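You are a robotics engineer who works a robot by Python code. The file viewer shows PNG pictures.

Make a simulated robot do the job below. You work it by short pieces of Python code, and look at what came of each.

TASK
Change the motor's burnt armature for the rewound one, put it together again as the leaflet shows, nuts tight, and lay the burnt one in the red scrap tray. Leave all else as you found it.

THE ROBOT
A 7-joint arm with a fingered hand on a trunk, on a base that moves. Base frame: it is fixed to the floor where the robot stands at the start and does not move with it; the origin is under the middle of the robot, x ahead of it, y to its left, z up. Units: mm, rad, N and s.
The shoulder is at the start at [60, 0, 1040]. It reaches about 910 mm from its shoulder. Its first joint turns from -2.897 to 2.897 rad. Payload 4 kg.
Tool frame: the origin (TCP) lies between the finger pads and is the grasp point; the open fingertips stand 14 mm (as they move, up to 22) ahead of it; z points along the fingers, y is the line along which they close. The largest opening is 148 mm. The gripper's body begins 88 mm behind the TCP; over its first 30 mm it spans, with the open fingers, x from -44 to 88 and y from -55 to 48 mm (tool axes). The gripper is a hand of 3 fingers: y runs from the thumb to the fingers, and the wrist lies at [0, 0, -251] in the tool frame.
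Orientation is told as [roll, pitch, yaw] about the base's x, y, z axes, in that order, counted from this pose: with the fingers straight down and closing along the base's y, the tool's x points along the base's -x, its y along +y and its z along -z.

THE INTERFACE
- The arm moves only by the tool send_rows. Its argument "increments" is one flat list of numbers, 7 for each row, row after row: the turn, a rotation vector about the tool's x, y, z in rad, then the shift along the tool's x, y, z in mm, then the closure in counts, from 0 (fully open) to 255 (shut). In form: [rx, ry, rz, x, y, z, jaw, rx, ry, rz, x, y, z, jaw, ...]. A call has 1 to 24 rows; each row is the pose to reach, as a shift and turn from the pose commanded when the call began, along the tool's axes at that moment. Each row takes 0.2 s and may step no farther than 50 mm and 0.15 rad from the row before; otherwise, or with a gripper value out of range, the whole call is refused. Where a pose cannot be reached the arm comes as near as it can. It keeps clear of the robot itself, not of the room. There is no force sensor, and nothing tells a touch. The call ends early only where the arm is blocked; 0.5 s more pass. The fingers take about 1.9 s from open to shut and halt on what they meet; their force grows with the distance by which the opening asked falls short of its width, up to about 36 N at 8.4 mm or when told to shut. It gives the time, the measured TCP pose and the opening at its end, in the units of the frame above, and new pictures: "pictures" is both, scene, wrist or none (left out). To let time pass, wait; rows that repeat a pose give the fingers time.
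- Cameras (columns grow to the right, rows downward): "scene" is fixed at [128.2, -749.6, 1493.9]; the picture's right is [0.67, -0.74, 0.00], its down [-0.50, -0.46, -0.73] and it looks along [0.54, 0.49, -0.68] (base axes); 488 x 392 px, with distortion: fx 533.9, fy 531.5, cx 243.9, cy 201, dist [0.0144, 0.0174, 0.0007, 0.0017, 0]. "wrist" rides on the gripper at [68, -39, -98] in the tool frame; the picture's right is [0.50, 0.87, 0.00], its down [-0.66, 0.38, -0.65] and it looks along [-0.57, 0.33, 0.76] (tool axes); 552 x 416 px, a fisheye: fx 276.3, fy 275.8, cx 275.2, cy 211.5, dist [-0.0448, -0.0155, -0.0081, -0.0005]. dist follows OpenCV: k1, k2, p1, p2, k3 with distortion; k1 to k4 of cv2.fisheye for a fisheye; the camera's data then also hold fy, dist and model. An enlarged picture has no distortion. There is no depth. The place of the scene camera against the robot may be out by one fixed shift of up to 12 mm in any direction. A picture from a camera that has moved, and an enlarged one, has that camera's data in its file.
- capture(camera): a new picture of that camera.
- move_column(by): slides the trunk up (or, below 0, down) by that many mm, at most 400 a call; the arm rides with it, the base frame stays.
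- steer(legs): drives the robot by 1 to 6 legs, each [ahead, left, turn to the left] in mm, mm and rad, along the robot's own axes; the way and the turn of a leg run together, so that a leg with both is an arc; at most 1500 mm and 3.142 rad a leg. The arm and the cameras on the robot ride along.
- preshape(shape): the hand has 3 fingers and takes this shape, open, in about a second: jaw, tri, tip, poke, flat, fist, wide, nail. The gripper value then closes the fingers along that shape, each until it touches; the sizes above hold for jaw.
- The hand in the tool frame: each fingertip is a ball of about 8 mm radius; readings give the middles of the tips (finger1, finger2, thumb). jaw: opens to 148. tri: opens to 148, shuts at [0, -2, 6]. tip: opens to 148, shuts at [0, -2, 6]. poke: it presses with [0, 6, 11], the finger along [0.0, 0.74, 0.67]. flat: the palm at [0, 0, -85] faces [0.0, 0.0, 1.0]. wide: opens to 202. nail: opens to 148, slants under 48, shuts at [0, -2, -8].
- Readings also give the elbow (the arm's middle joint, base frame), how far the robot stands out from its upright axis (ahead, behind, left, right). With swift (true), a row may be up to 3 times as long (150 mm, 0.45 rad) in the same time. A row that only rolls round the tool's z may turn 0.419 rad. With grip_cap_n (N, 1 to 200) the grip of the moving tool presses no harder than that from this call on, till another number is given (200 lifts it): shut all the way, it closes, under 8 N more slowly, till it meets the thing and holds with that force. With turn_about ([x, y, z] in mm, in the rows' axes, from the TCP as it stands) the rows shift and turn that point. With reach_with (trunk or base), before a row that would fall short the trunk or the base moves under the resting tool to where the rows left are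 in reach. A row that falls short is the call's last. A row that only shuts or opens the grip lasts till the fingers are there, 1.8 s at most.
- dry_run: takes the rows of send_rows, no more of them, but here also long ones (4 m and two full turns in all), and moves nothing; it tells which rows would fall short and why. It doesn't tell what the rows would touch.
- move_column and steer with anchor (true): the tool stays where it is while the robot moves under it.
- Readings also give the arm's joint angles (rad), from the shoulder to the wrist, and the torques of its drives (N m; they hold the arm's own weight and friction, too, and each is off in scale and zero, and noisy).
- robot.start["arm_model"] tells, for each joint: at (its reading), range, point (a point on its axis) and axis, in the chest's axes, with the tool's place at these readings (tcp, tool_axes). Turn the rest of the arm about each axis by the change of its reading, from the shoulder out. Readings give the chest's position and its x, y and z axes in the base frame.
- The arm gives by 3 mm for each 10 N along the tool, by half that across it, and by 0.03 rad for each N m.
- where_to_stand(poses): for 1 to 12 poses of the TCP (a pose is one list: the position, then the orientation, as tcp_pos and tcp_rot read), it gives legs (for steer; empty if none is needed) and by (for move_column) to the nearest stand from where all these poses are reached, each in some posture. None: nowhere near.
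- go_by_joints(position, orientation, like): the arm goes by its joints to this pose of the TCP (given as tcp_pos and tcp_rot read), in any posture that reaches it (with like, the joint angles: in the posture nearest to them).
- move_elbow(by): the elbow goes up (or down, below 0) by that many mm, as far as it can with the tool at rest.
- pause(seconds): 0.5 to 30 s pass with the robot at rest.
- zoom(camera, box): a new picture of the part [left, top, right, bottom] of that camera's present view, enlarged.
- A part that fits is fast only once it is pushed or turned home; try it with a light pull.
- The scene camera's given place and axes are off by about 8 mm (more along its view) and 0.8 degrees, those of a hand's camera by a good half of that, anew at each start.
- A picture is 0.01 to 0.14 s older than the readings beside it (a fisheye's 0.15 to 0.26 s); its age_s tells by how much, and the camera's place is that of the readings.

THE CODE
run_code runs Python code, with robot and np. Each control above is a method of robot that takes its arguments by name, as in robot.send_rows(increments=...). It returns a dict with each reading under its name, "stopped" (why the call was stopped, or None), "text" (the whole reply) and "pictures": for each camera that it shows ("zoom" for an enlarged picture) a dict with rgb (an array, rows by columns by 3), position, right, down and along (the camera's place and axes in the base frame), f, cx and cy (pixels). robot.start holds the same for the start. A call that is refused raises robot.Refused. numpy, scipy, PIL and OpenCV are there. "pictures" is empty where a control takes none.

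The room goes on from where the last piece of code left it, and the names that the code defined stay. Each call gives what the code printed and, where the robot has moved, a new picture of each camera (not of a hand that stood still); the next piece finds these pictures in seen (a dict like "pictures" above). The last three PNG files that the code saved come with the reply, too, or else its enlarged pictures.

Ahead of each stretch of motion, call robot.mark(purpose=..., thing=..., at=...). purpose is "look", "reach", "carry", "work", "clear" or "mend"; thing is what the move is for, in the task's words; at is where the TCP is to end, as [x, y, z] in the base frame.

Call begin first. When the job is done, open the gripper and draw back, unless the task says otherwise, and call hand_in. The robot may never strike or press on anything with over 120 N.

Request:
begin()

```text
The code runs in /workdir/runs/start0.
clock: 0.0
tcp_pos: [197.2, -336.9, 1038.2]
tcp_rot: [0.0, 0.001, -0.001]
grip_width: 147.8
shape: jaw
fingertips: [[71.4, 40.2, 5.6], [-70.7, 41.1, 5.6], [-0.2, -81.4, 6.6]]
joint angles: [-0.684, -0.663, -1.375, 1.913, -0.658, 1.419, -2.094]
joint torques: [-0.25, 10.81, 3.18, -3.59, -0.12, 0.0, 0.09]
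elbow: [-71.6, -153.9, 1312.9]
trunk travel left (down, up): [-475.0, 115.0]
robot x, y, heading: [1.2, -3.1, -0.004]
stands out: [278.0, 285.0, 316.0, 427.0]
chest position: [0.6, 0.1, 1040.4]
chest axes: [[1.0, 0.0, 0.0001], [0.0, 1.0, 0.0], [-0.0001, 0.0, 1.0]]
at 0 s; pictures: scene, wrist
```

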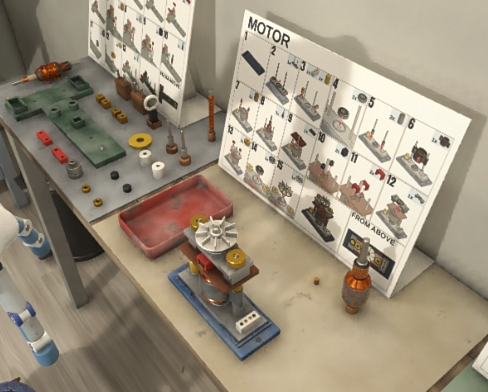

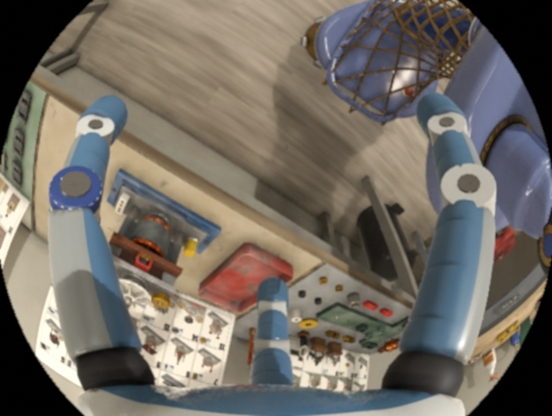

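```python
from PIL import Image
import cv2
print(robot.start.keys())
print(robot.start['arm_model'])
def save(p,name,scale=1):
    im=Image.fromarray(p['rgb'])
    if scale!=1: im=im.resize((int(im.width*scale),int(im.height*scale)),Image.LANCZOS)
    im.save(name)
z=robot.zoom(camera='scene',box=[215,0,480,300]); 
print(z.keys()); print(z['text'])
p=z['pictures']['zoom']; print({k:(v if k!='rgb' else v.shape) for k,v in p.items()})
save(p,'a.png')
z=robot.zoom(camera='scene',box=[150,200,300,370]); save(z['pictures']['zoom'],'b.png')
z=robot.zoom(camera='scene',box=[300,220,400,330]); save(z['pictures']['zoom'],'c.png')
```

```text
dict_keys(['stopped', 'text', 'clock', 'tcp_pos', 'tcp_rot', 'grip_width', 'shape', 'fingertips', 'joint angles', 'joint torques', 'elbow', 'trunk travel left (down, up)', 'robot x, y, heading', 'stands out', 'chest position', 'chest axes', 'pictures', 'arm_model'])
{'at': [-0.68399, -0.6634, -1.37462, 1.91323, -0.65747, 1.41878, -2.09405], 'range': [[-2.86234, 2.86234], [-1.46608, 2.05949], [-2.56563, 2.56563], [0.03491, 2.56563], [-2.86234, 2.86234], [-2.00713, 2.00713], [-3.00197, 3.00197]], 'point': [[60.1, 0.0, -161.7], [60.1, 0.0, 0.2], [11.9, -39.3, 79.8], [-73.6, -155.1, 269.8], [7.7, -227.8, 282.7], [195.9, -336.4, 249.4], [195.9, -336.4, 179.4]], 'axis': [[-0.0001, 0.0, -1.0], [-0.6319, 0.7751, 0.0], [-0.4772, -0.3891, 0.788], [0.4759, 0.6394, 0.6039], [0.8561, -0.4941, -0.1515], [0.4998, 0.8661, -0.0002], [-0.0001, -0.0001, -1.0]], 'slides': [False, False, False, False, False, False, False], 'tcp': [195.9, -336.5, -1.3], 'tool_axes': [[-1.0, 0.0001, 0.0001], [0.0001, 1.0, -0.0001], [-0.0001, -0.0001, -1.0]]}
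dict_keys(['stopped', 'text', '1.30 times; it has an f, cx and cy of its own', 'pictures'])
1.30 times; it has an f, cx and cy of its own
{'position': array([ 128.2, -749.6, 1493.9]), 'right': array([ 0.6723, -0.7403,  0.    ]), 'down': array([-0.5033, -0.4572, -0.7332]), 'along': array([ 0.5428,  0.493 , -0.68  ]), 'f': 694.8, 'cx': 160.3, 'cy': 262.3, 'age_s': 0.044, 'rgb': (392, 488, 3)}
at 0 s; pictures: a.png, b.png, c.png
```

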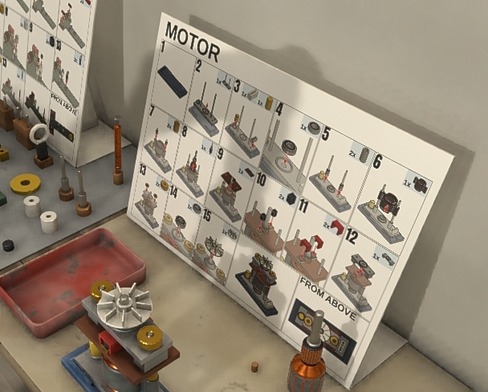

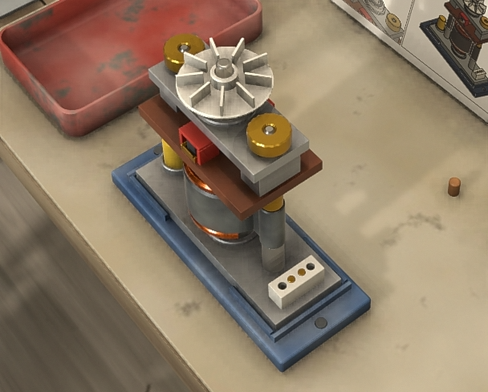

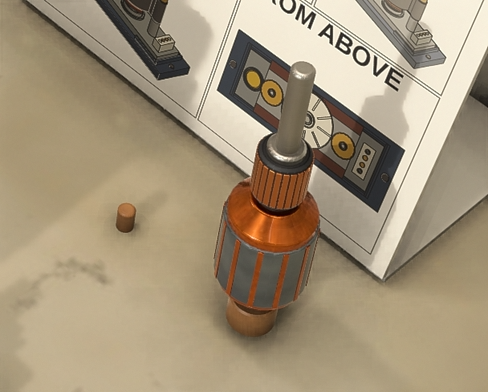

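```python
def zz(box,name,cam='scene',scale=2):
    z=robot.zoom(camera=cam,box=box); p=z['pictures']['zoom']; save(p,name,scale); return p
zz([230,25,330,105],'a.png')
zz([305,65,405,145],'b.png')
zz([375,105,475,185],'c.png')
```

```text
at 0 s; pictures: a.png, b.png, c.png
```

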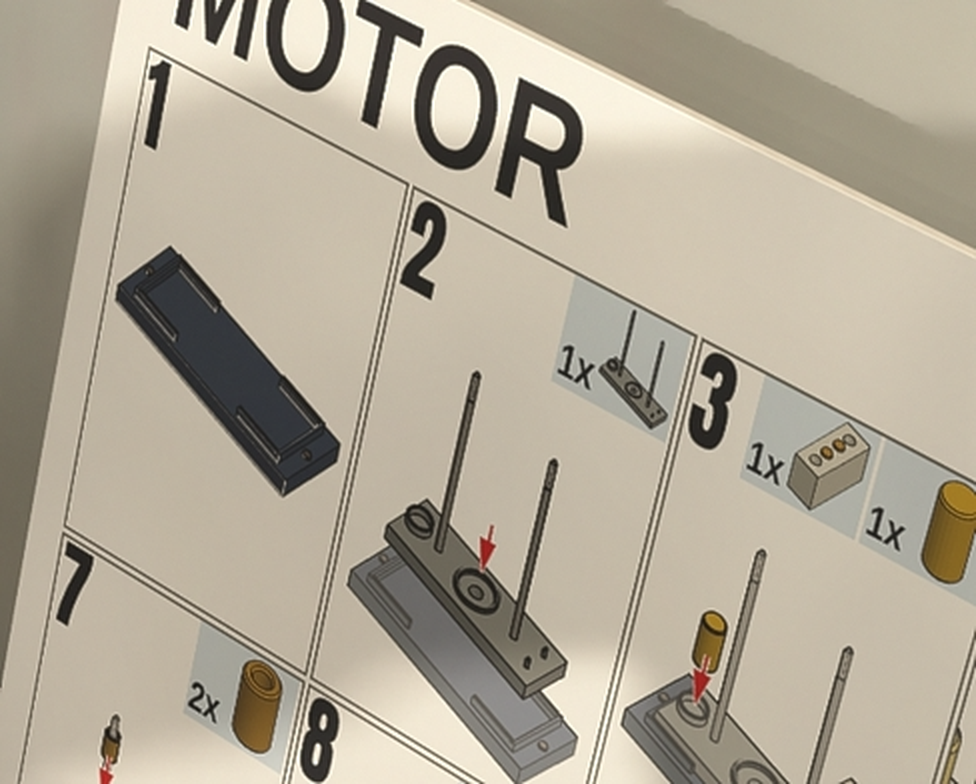

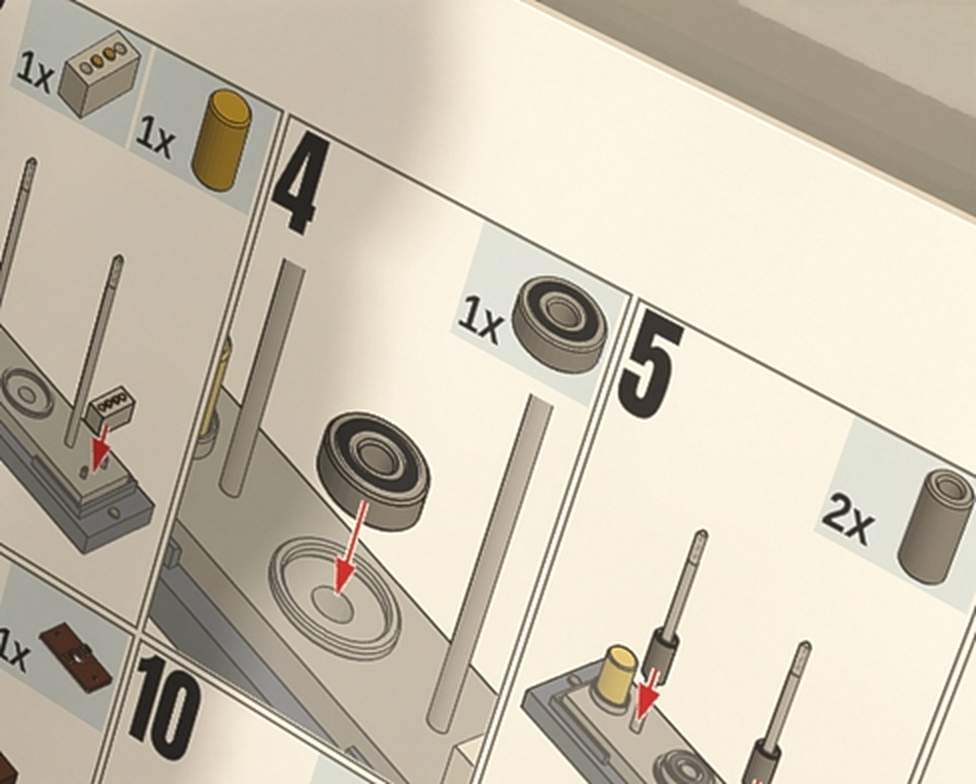

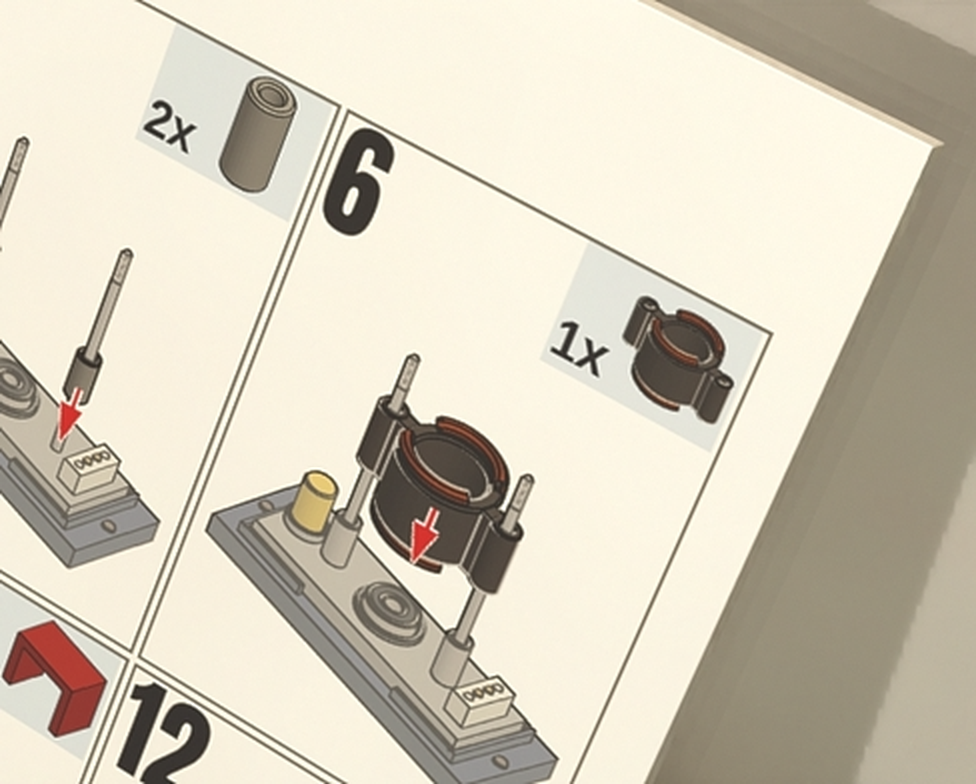

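```python
zz([222,78,312,152],'a.png')
zz([275,110,365,190],'b.png')
zz([335,160,435,245],'c.png')
```

```text
at 0 s; pictures: a.png, b.png, c.png
```

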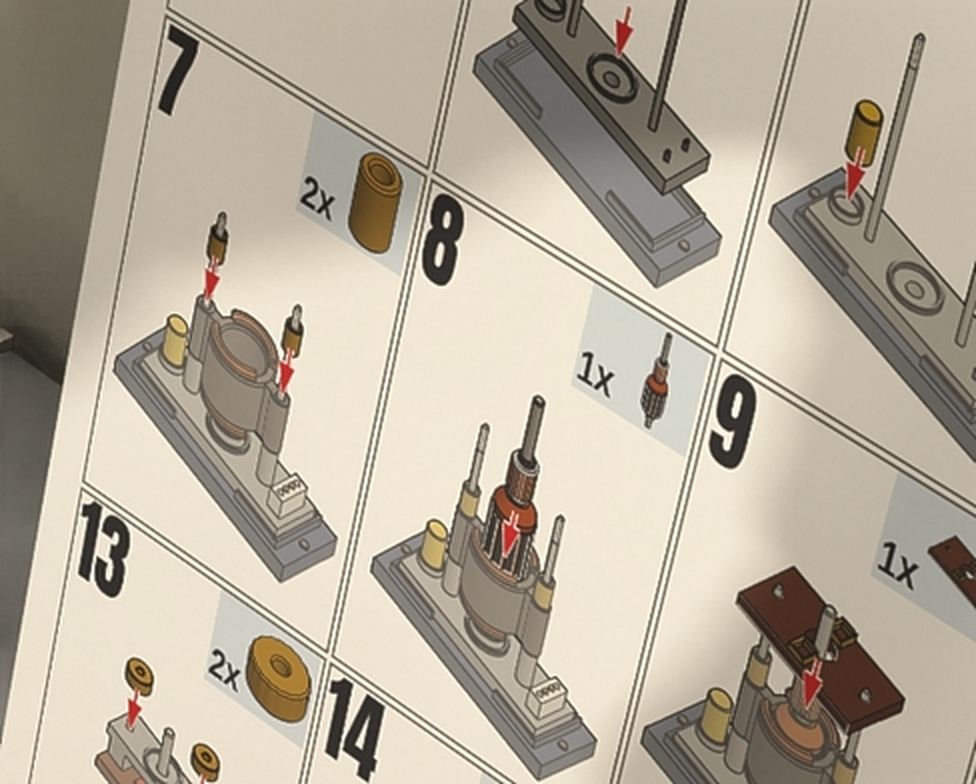

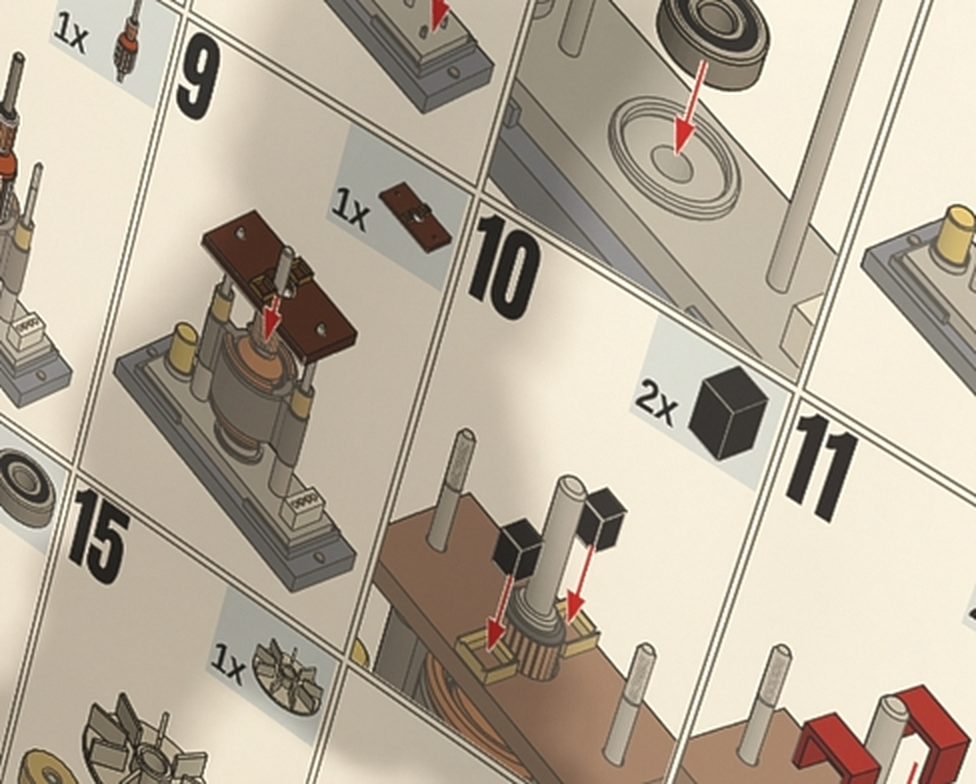

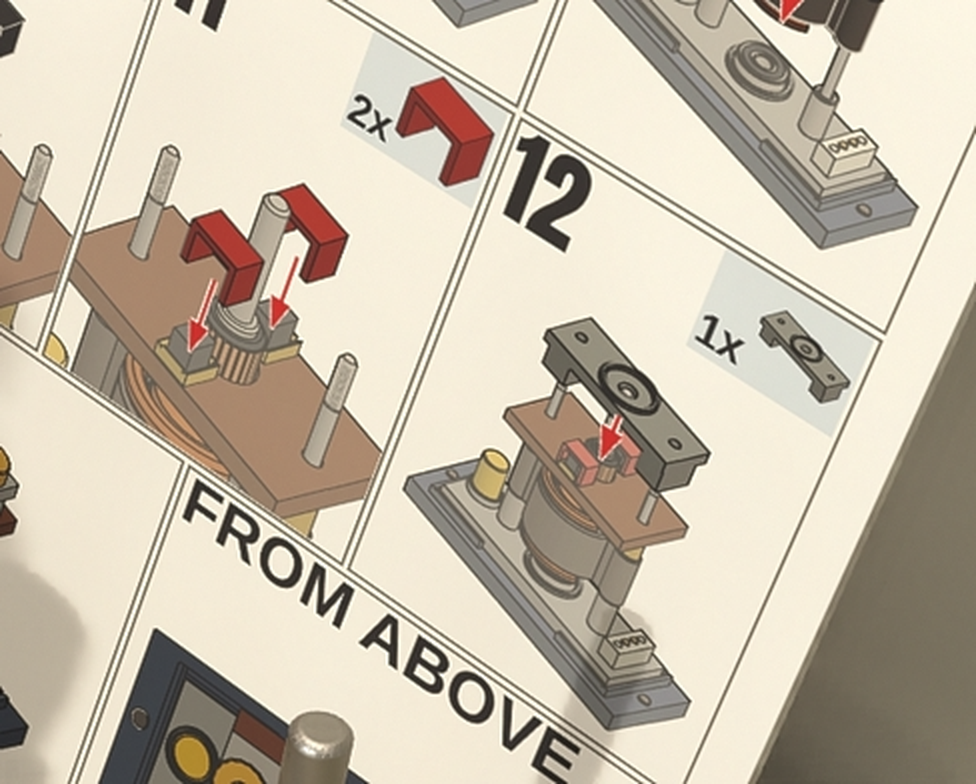

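```python
zz([215,125,290,195],'a.png')
zz([255,160,345,245],'b.png')
zz([330,205,410,290],'c.png')
```

```text
at 0 s; pictures: a.png, b.png, c.png
```

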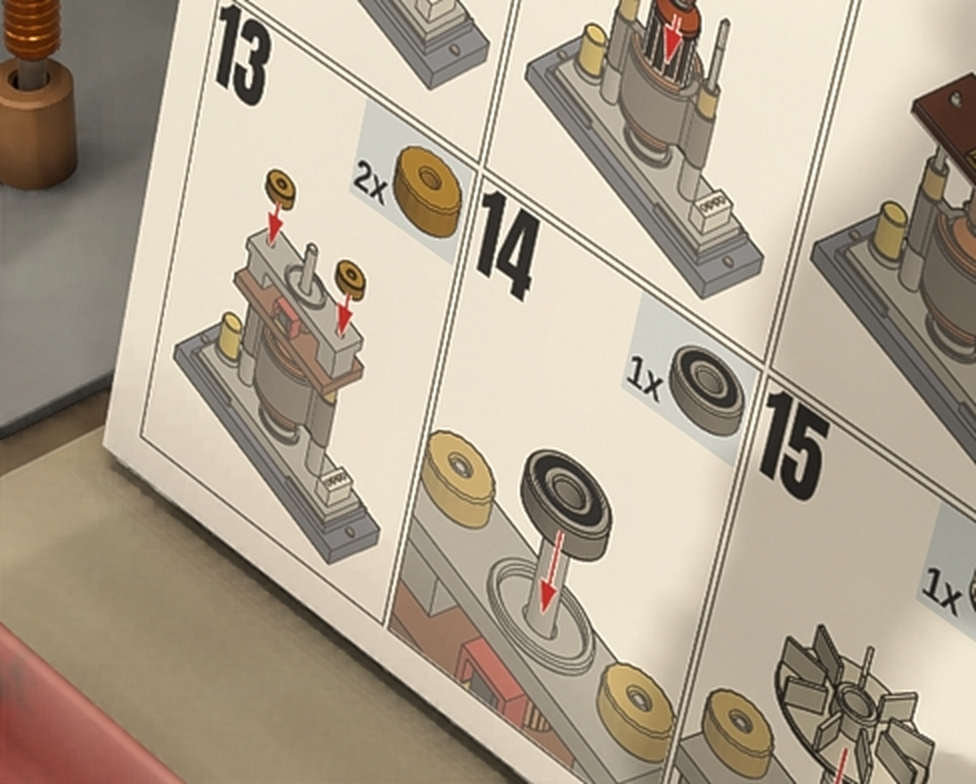

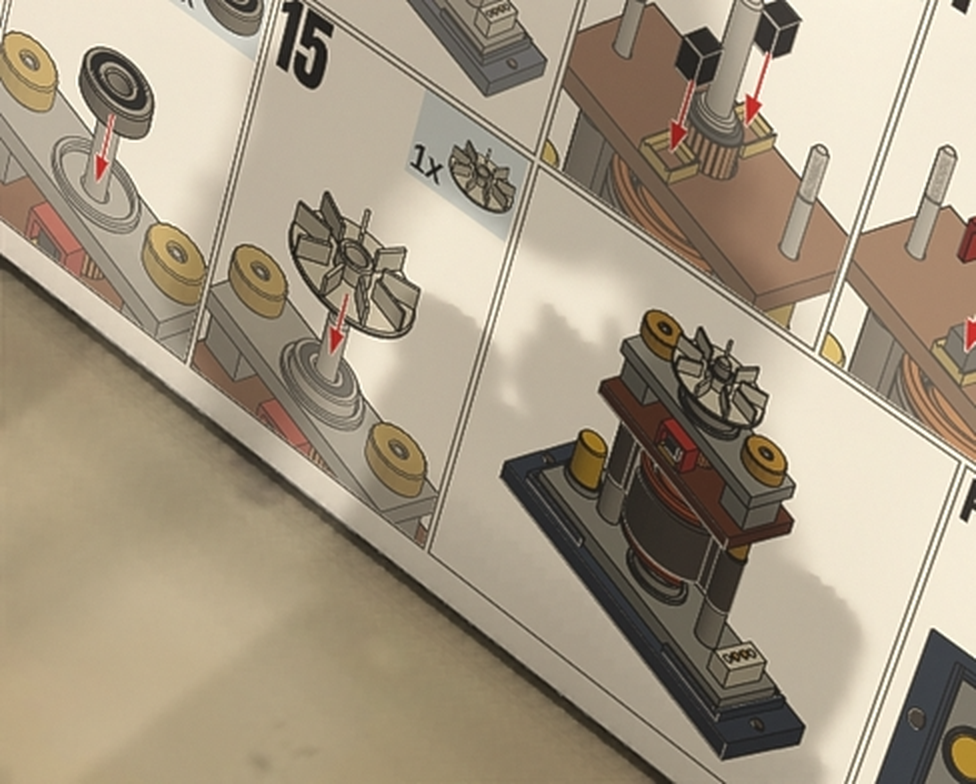

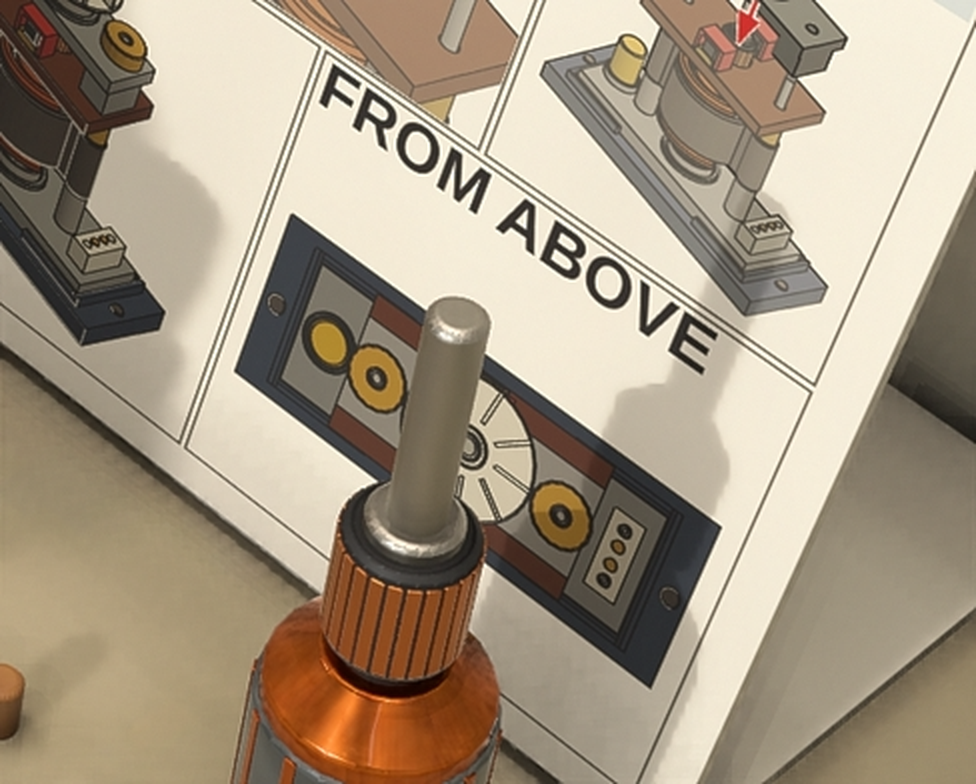

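```python
pm=zz([175,205,265,290],'a.png')
pb=zz([160,255,290,365],'b.png')
pt=zz([100,160,260,280],'c.png')
```

```text
at 0 s; pictures: a.png, b.png, c.png
```

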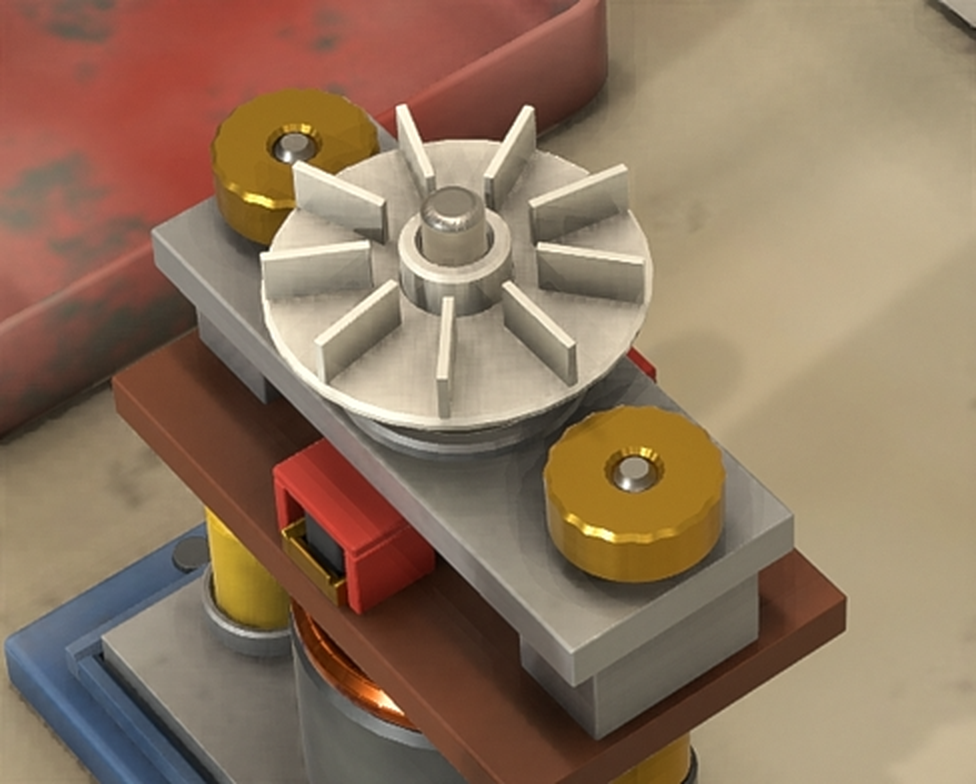

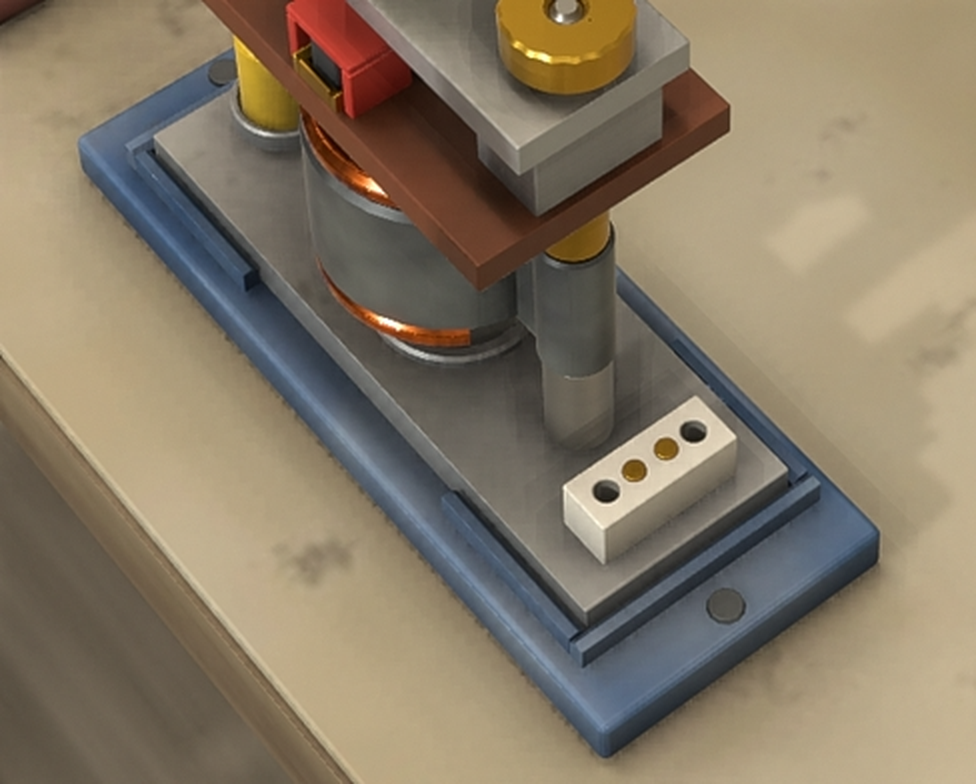

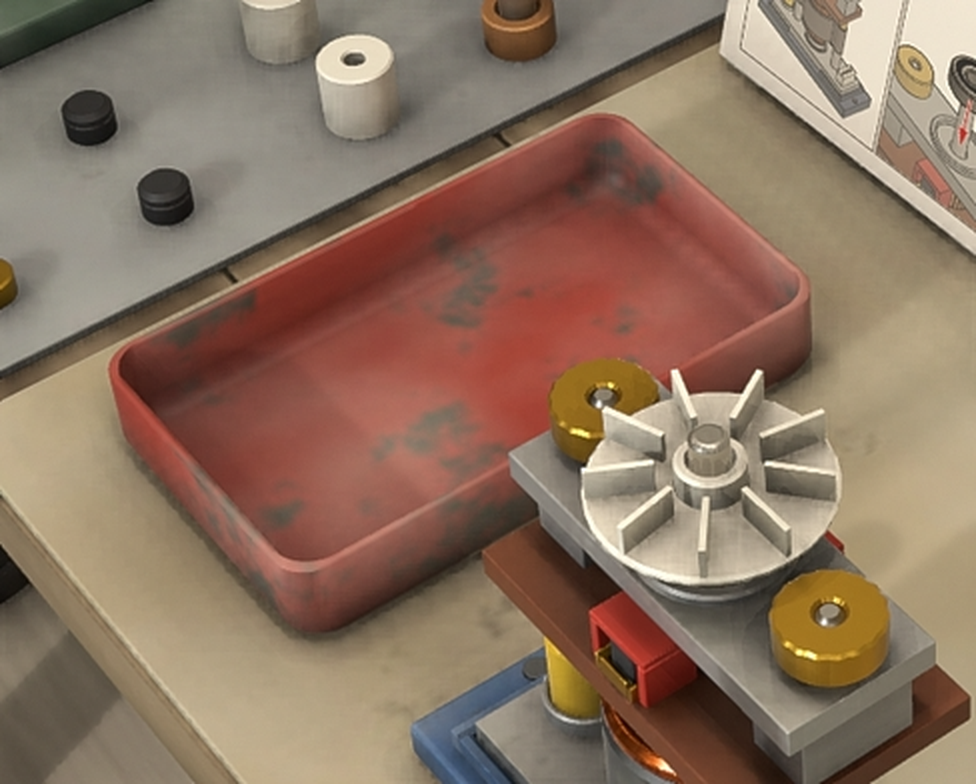

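```python
pw=zz([90,160,230,300],'a.png',cam='wrist')
zz([0,40,230,230],'b.png')
zz([240,230,488,392],'c.png')
```

```text
at 0 s; pictures: a.png, b.png, c.png
```

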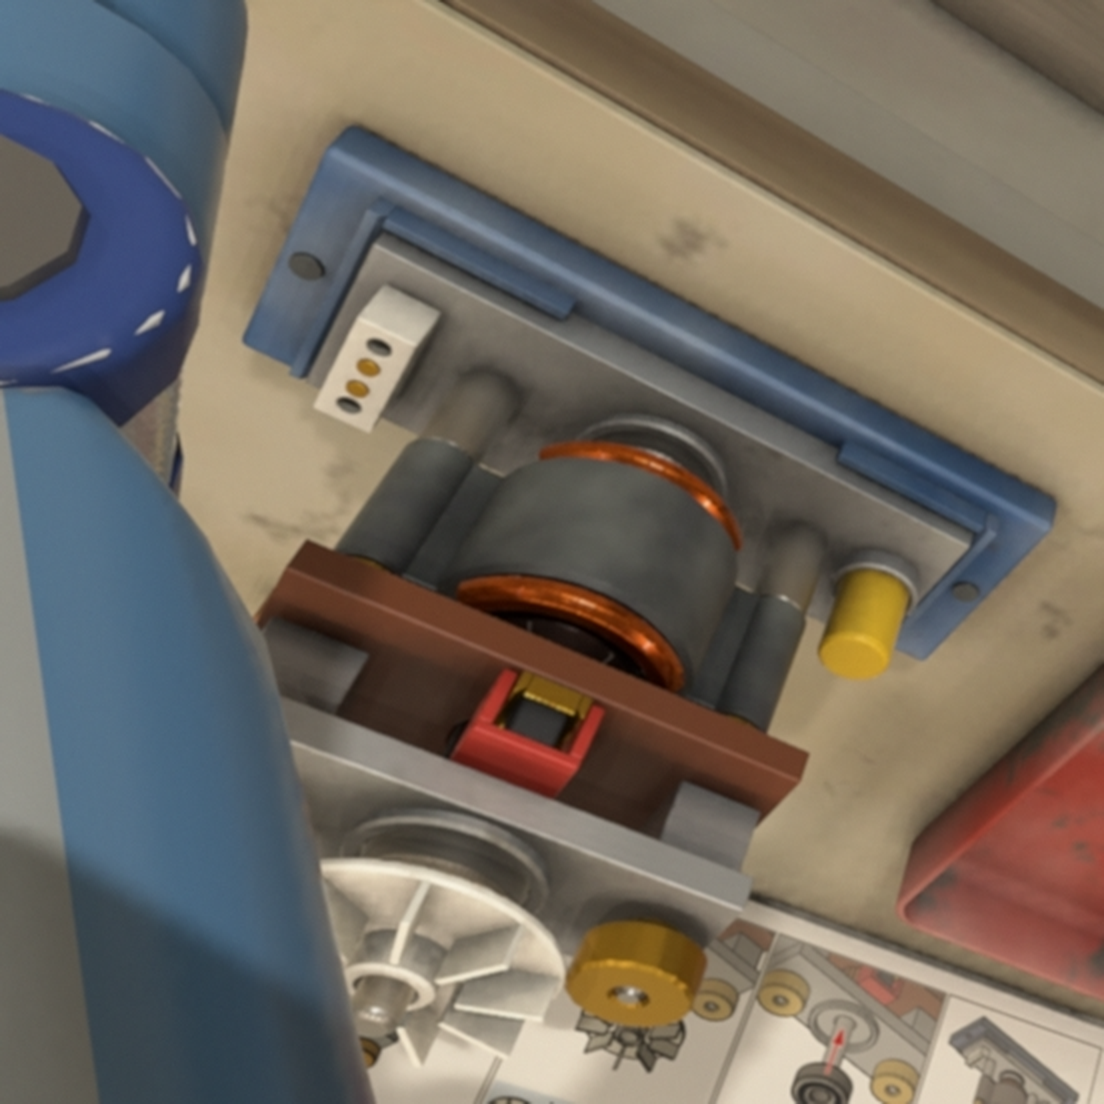

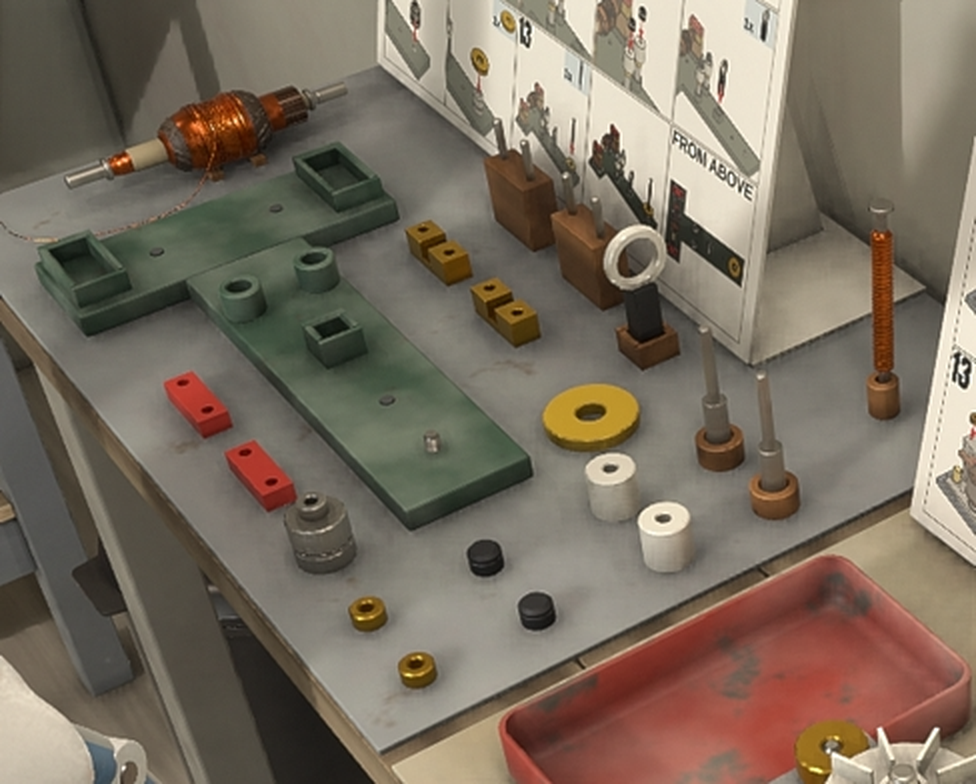

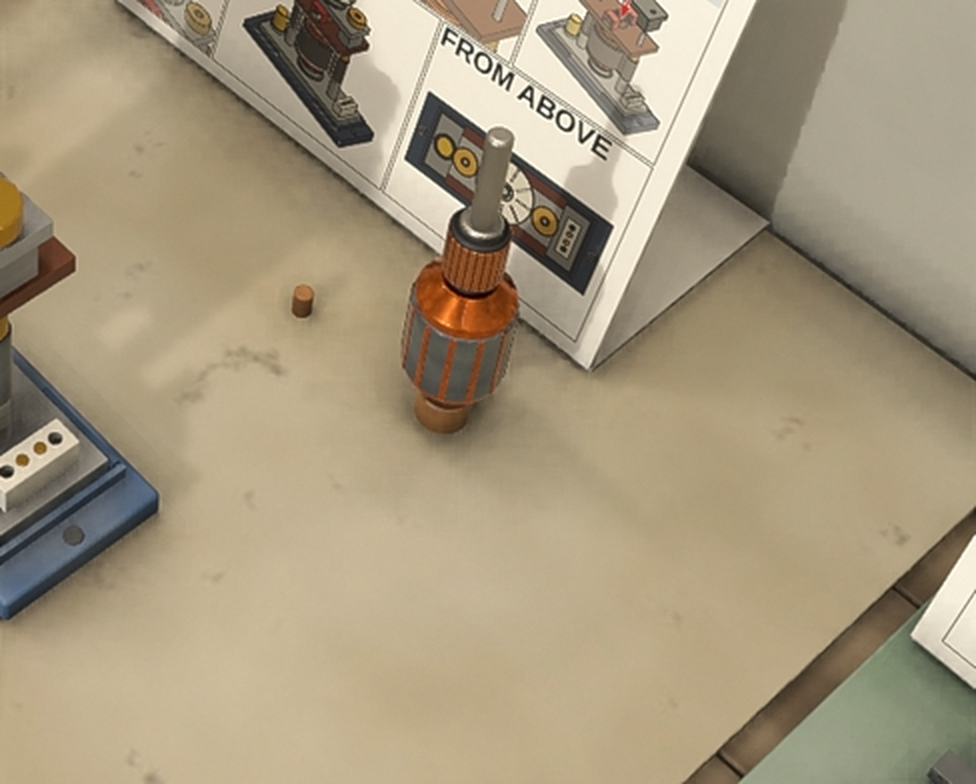

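```python
np.set_printoptions(precision=1,suppress=True,linewidth=150)
from scipy.spatial.transform import Rotation as Rot
def ray(p,U,V,s=2):
    u=(U+0.5)/s-0.5; v=(V+0.5)/s-0.5
    x=(u-p['cx'])/p['f']; y=(v-p['cy'])/p.get('fy',p['f'])
    if 'dist' in p:
        K=np.array([[p['f'],0,p['cx']],[0,p['fy'],p['cy']],[0,0,1.]])
        pt=np.array([[[u,v]]],float)
        if 'fish' in str(p.get('model')): q=cv2.fisheye.undistortPoints(pt,K,np.array(p['dist'],float))
        else: q=cv2.undistortPoints(pt,K,np.array(p['dist'],float))
        x,y=q.ravel()
    d=x*np.array(p['right'])+y*np.array(p['down'])+np.array(p['along'])
    return np.array(p['position'],float),d/np.linalg.norm(d)
def tri(*rays):
    A=np.zeros((3,3));b=np.zeros(3)
    for o,d in rays:
        M=np.eye(3)-np.outer(d,d);A+=M;b+=M@o
    X=np.linalg.solve(A,b)
    return X,np.array([np.linalg.norm(np.cross(X-o,d)) for o,d in rays])
def onz(r,z):
    o,d=r; return o+d*(z-o[2])/d[2]
def proj(p,X,s=2):
    X=np.atleast_2d(X)-np.array(p['position'])
    x=X@np.array(p['right']);y=X@np.array(p['down']);z=X@np.array(p['along'])
    if 'dist' in p:
        K=np.array([[p['f'],0,p['cx']],[0,p['fy'],p['cy']],[0,0,1.]])
        P=np.stack([x,y,z],1)[None].astype(float)
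        if 'fish' in str(p.get('model')): q=cv2.fisheye.projectPoints(P,np.zeros(3),np.zeros(3),K,np.array(p['dist'],float))[0].reshape(-1,2)
        else: q=cv2.projectPoints(P,np.zeros(3),np.zeros(3),K,np.array(p['dist'],float))[0].reshape(-1,2)
        u,v=q.T
    else:
        u=p['f']*x/z+p['cx'];v=p['f']*y/z+p['cy']
    return np.stack([(u+0.5)*s-0.5,(v+0.5)*s-0.5],1)
print({k:(v if k!='rgb' else v.shape) for k,v in pw.items()})
print({k:(v if k!='rgb' else v.shape) for k,v in robot.start['pictures']['wrist'].items()})
for n,a,b in [('nutB',ray(pm,294,146),ray(pw,629,995)),('shaft',ray(pm,452,206),ray(pw,375,1015)),
 ('rivetA',ray(pb,726,605),ray(pw,307,266)),('rivetB',ray(pb,222,70),ray(pw,966,591)),
 ('brass1',ray(pb,634,469),ray(pw,368,367)),('brass2',ray(pb,666,448),ray(pw,358,389)),
 ('platecornerA',ray(pb,477,266),ray(pw,292,568)),('platecornerB',ray(pm,113,378),ray(pw,801,780)),
 ('bridgecornerB',ray(pm,152,231),ray(pw,745,905)),('greycornerA',ray(pb,587,614),ray(pw,376,247)),('greycornerB',ray(pb,155,135),ray(pw,966,548))]:
    print(n,*tri(a,b))
```

```text
{'position': array([ 128.6, -375.2, 1136.2]), 'right': array([-0.5,  0.9, -0. ]), 'down': array([0.7, 0.4, 0.7]), 'along': array([ 0.6,  0.3, -0.8]), 'f': 780.4, 'cx': 681.0, 'cy': 203.8, 'age_s': 0.182, 'rgb': (552, 552, 3)}
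{'position': array([ 128.6, -375.2, 1136.2]), 'right': array([-0.5,  0.9, -0. ]), 'down': array([0.7, 0.4, 0.7]), 'along': array([ 0.6,  0.3, -0.8]), 'f': 276.3, 'cx': 275.2, 'cy': 211.5, 'fy': 275.8, 'dist': array([-0., -0., -0., -0.]), 'model': 'fisheye', 'age_s': 0.182, 'rgb': (416, 552, 3)}
nutB [ 472.6 -353.4  970. ] [2.3 2.3]
shaft [ 465.4 -395.   989.9] [3.2 3.2]
rivetA [ 450.8 -483.8  830.5] [4.9 4.9]
rivetB [ 483.3 -304.   826. ] [3.4 3.4]
brass1 [ 450.6 -459.4  854. ] [4.7 4.7]
brass2 [ 458.9 -460.6  853.9] [4.5 4.5]
platecornerA [ 426.6 -442.5  929.2] [3.8 3.8]
platecornerB [ 446.2 -336.6  926.8] [2.7 2.7]
bridgecornerB [ 455.7 -338.5  953.6] [2.6 2.6]
greycornerA [ 427.4 -467.7  838.8] [4.2 4.2]
greycornerB [ 455.5 -312.6  835.5] [3.1 3.1]
at 0 s; pictures: none, as the robot has not moved
```

```python
import time
S0=robot.start['pictures']['scene']; W0=robot.start['pictures']['wrist']
np.set_printoptions(precision=3)
print({k:(v if k!='rgb' else v.shape) for k,v in W0.items()})
np.set_printoptions(precision=1)
pr=zz([240,230,488,392],'c.png')
zt=817
M=np.array([463,-395,0.]); e2=np.array([0.178,0.984,0]); e1=np.array([0.984,-0.178,0])
def T(X): return np.array([(X-M)@e1,(X-M)@e2,X[2]])
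for n,r in [('peg',ray(pr,302,312)),('arm base',ray(pr,441,415)),('leaflet R',ray(pr,590,370)),('leaflet L',ray(pt,722,55)),('table R back',ray(pr,970,515)),('table R',ray(pr,690,783)),
  ('front edge',ray(pb,2,352)),('front edge2',ray(pb,358,783)),('tray fl',ray(pt,128,440)),('tray fr',ray(pt,315,630)),('tray br',ray(pt,810,360)),('blue',ray(pb,607,757)),('blue2',ray(pb,879,560)),('blue3',ray(pb,80,168))]:
    X=onz(r,zt); print(n,X,T(X))
o,d=ray(pr,499,137); B=onz(ray(pr,441,415),zt)
print('armature top',tri((o,d),(B,np.array([0,0,1.]))))
ph=zz([0,190,140,380],'a.png')
```

```text
{'position': array([ 128.6, -375.2, 1136.2]), 'right': array([-0.5  ,  0.866, -0.001]), 'down': array([0.656, 0.379, 0.653]), 'along': array([ 0.566,  0.326, -0.757]), 'f': 276.3, 'cx': 275.2, 'cy': 211.5, 'fy': 275.8, 'dist': array([-0.045, -0.015, -0.008, -0.001]), 'model': 'fisheye', 'age_s': 0.182, 'rgb': (416, 552, 3)}
peg [ 601.9 -475.2  817. ] [150.9 -54.2 817. ]
arm base [ 597.6 -544.9  817. ] [ 159.1 -123.6  817. ]
leaflet R [ 654.9 -576.3  817. ] [ 221.1 -144.2  817. ]
leaflet L [ 713.1 -148.7  817. ] [202.3 286.9 817. ]
table R back [ 691.9 -715.2  817. ] [ 282.2 -274.3  817. ]
table R [ 529.  -690.2  817. ] [ 117.5 -278.7  817. ]
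front edge [ 404.  -317.2  817. ] [-71.9  66.1 817. ]
front edge2 [ 383.  -447.7  817. ] [-69.3 -66.1 817. ]
tray fl [ 470.4 -144.9  817. ] [-37.2 247.4 817. ]
tray fr [ 459.4 -240.6  817. ] [-31.  151.3 817. ]
tray br [ 627.6 -268.6  817. ] [139.4 153.7 817. ]
blue [ 420.2 -480.2  817. ] [-27.  -91.4 817. ]
blue2 [ 491.4 -491.3  817. ] [ 45.1 -89.7 817. ]
blue3 [ 449.3 -291.6  817. ] [-31.9  99.3 817. ]
armature top (array([ 597.2, -544.1,  973.3]), array([0.9, 0.9]))
at 0 s; pictures: c.png, a.png
```

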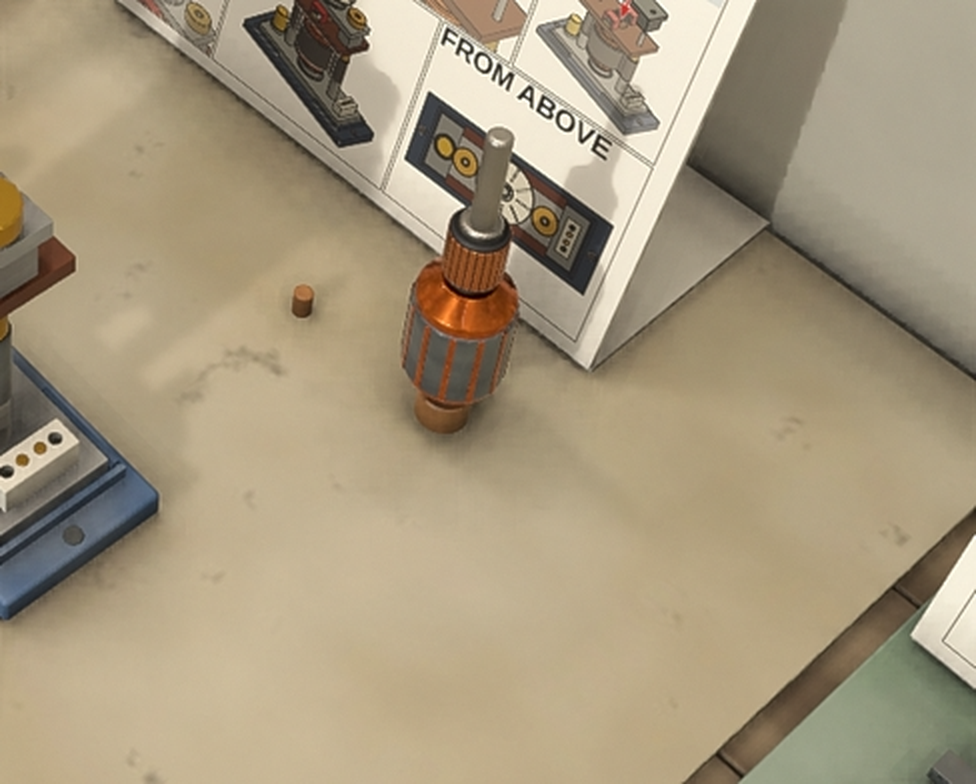

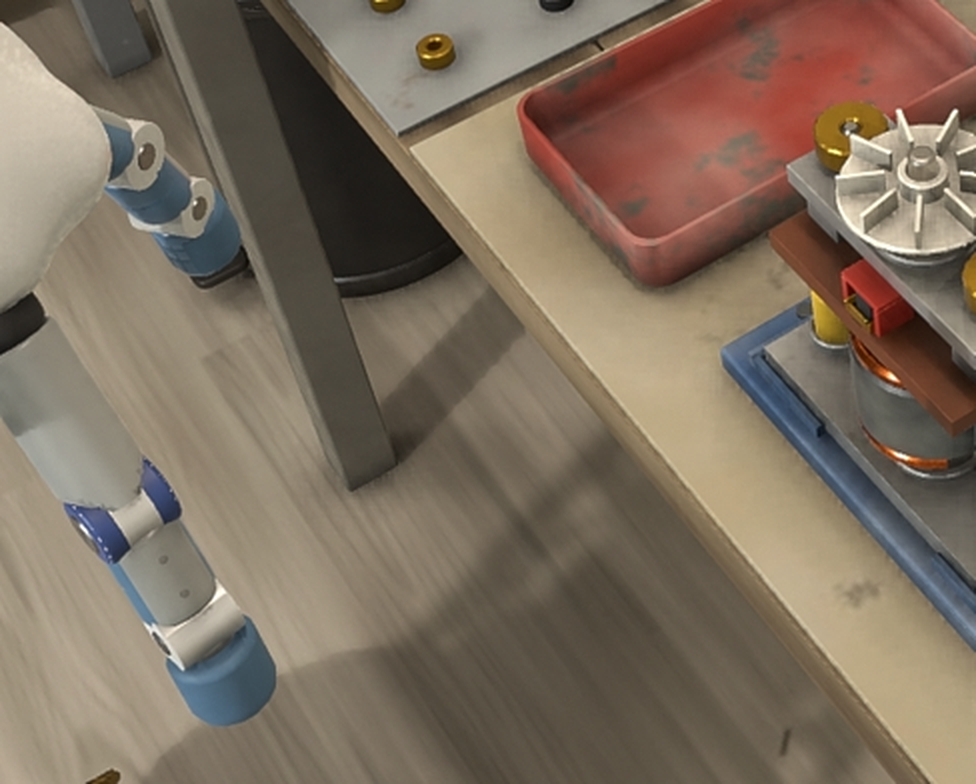

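```python
zz([10,210,65,265],'a.png')
zz([390,70,510,210],'b.png',cam='wrist')
zz([220,260,330,400],'c.png',cam='wrist')
def W(a,b,z): return M+a*e1+b*e2+np.array([0,0,z])
poses=[list(W(0,0,1080))+[0,0,0],list(W(0,0,950))+[0,0,0],list(W(160,-124,1080))+[0,0,0],list(W(160,-124,930))+[0,0,0],list(W(60,200,850))+[0,0,0],list(W(0,-230,825))+[0,0,0],list(W(140,60,825))+[0,0,0]]
r=robot.where_to_stand(poses=poses); print(r['text'])
```

```text
legs: [[150.0, -225.0, 0.0]]
by: 100.0
at 0 s; pictures: scene, wrist, a.png, b.png, c.png
```

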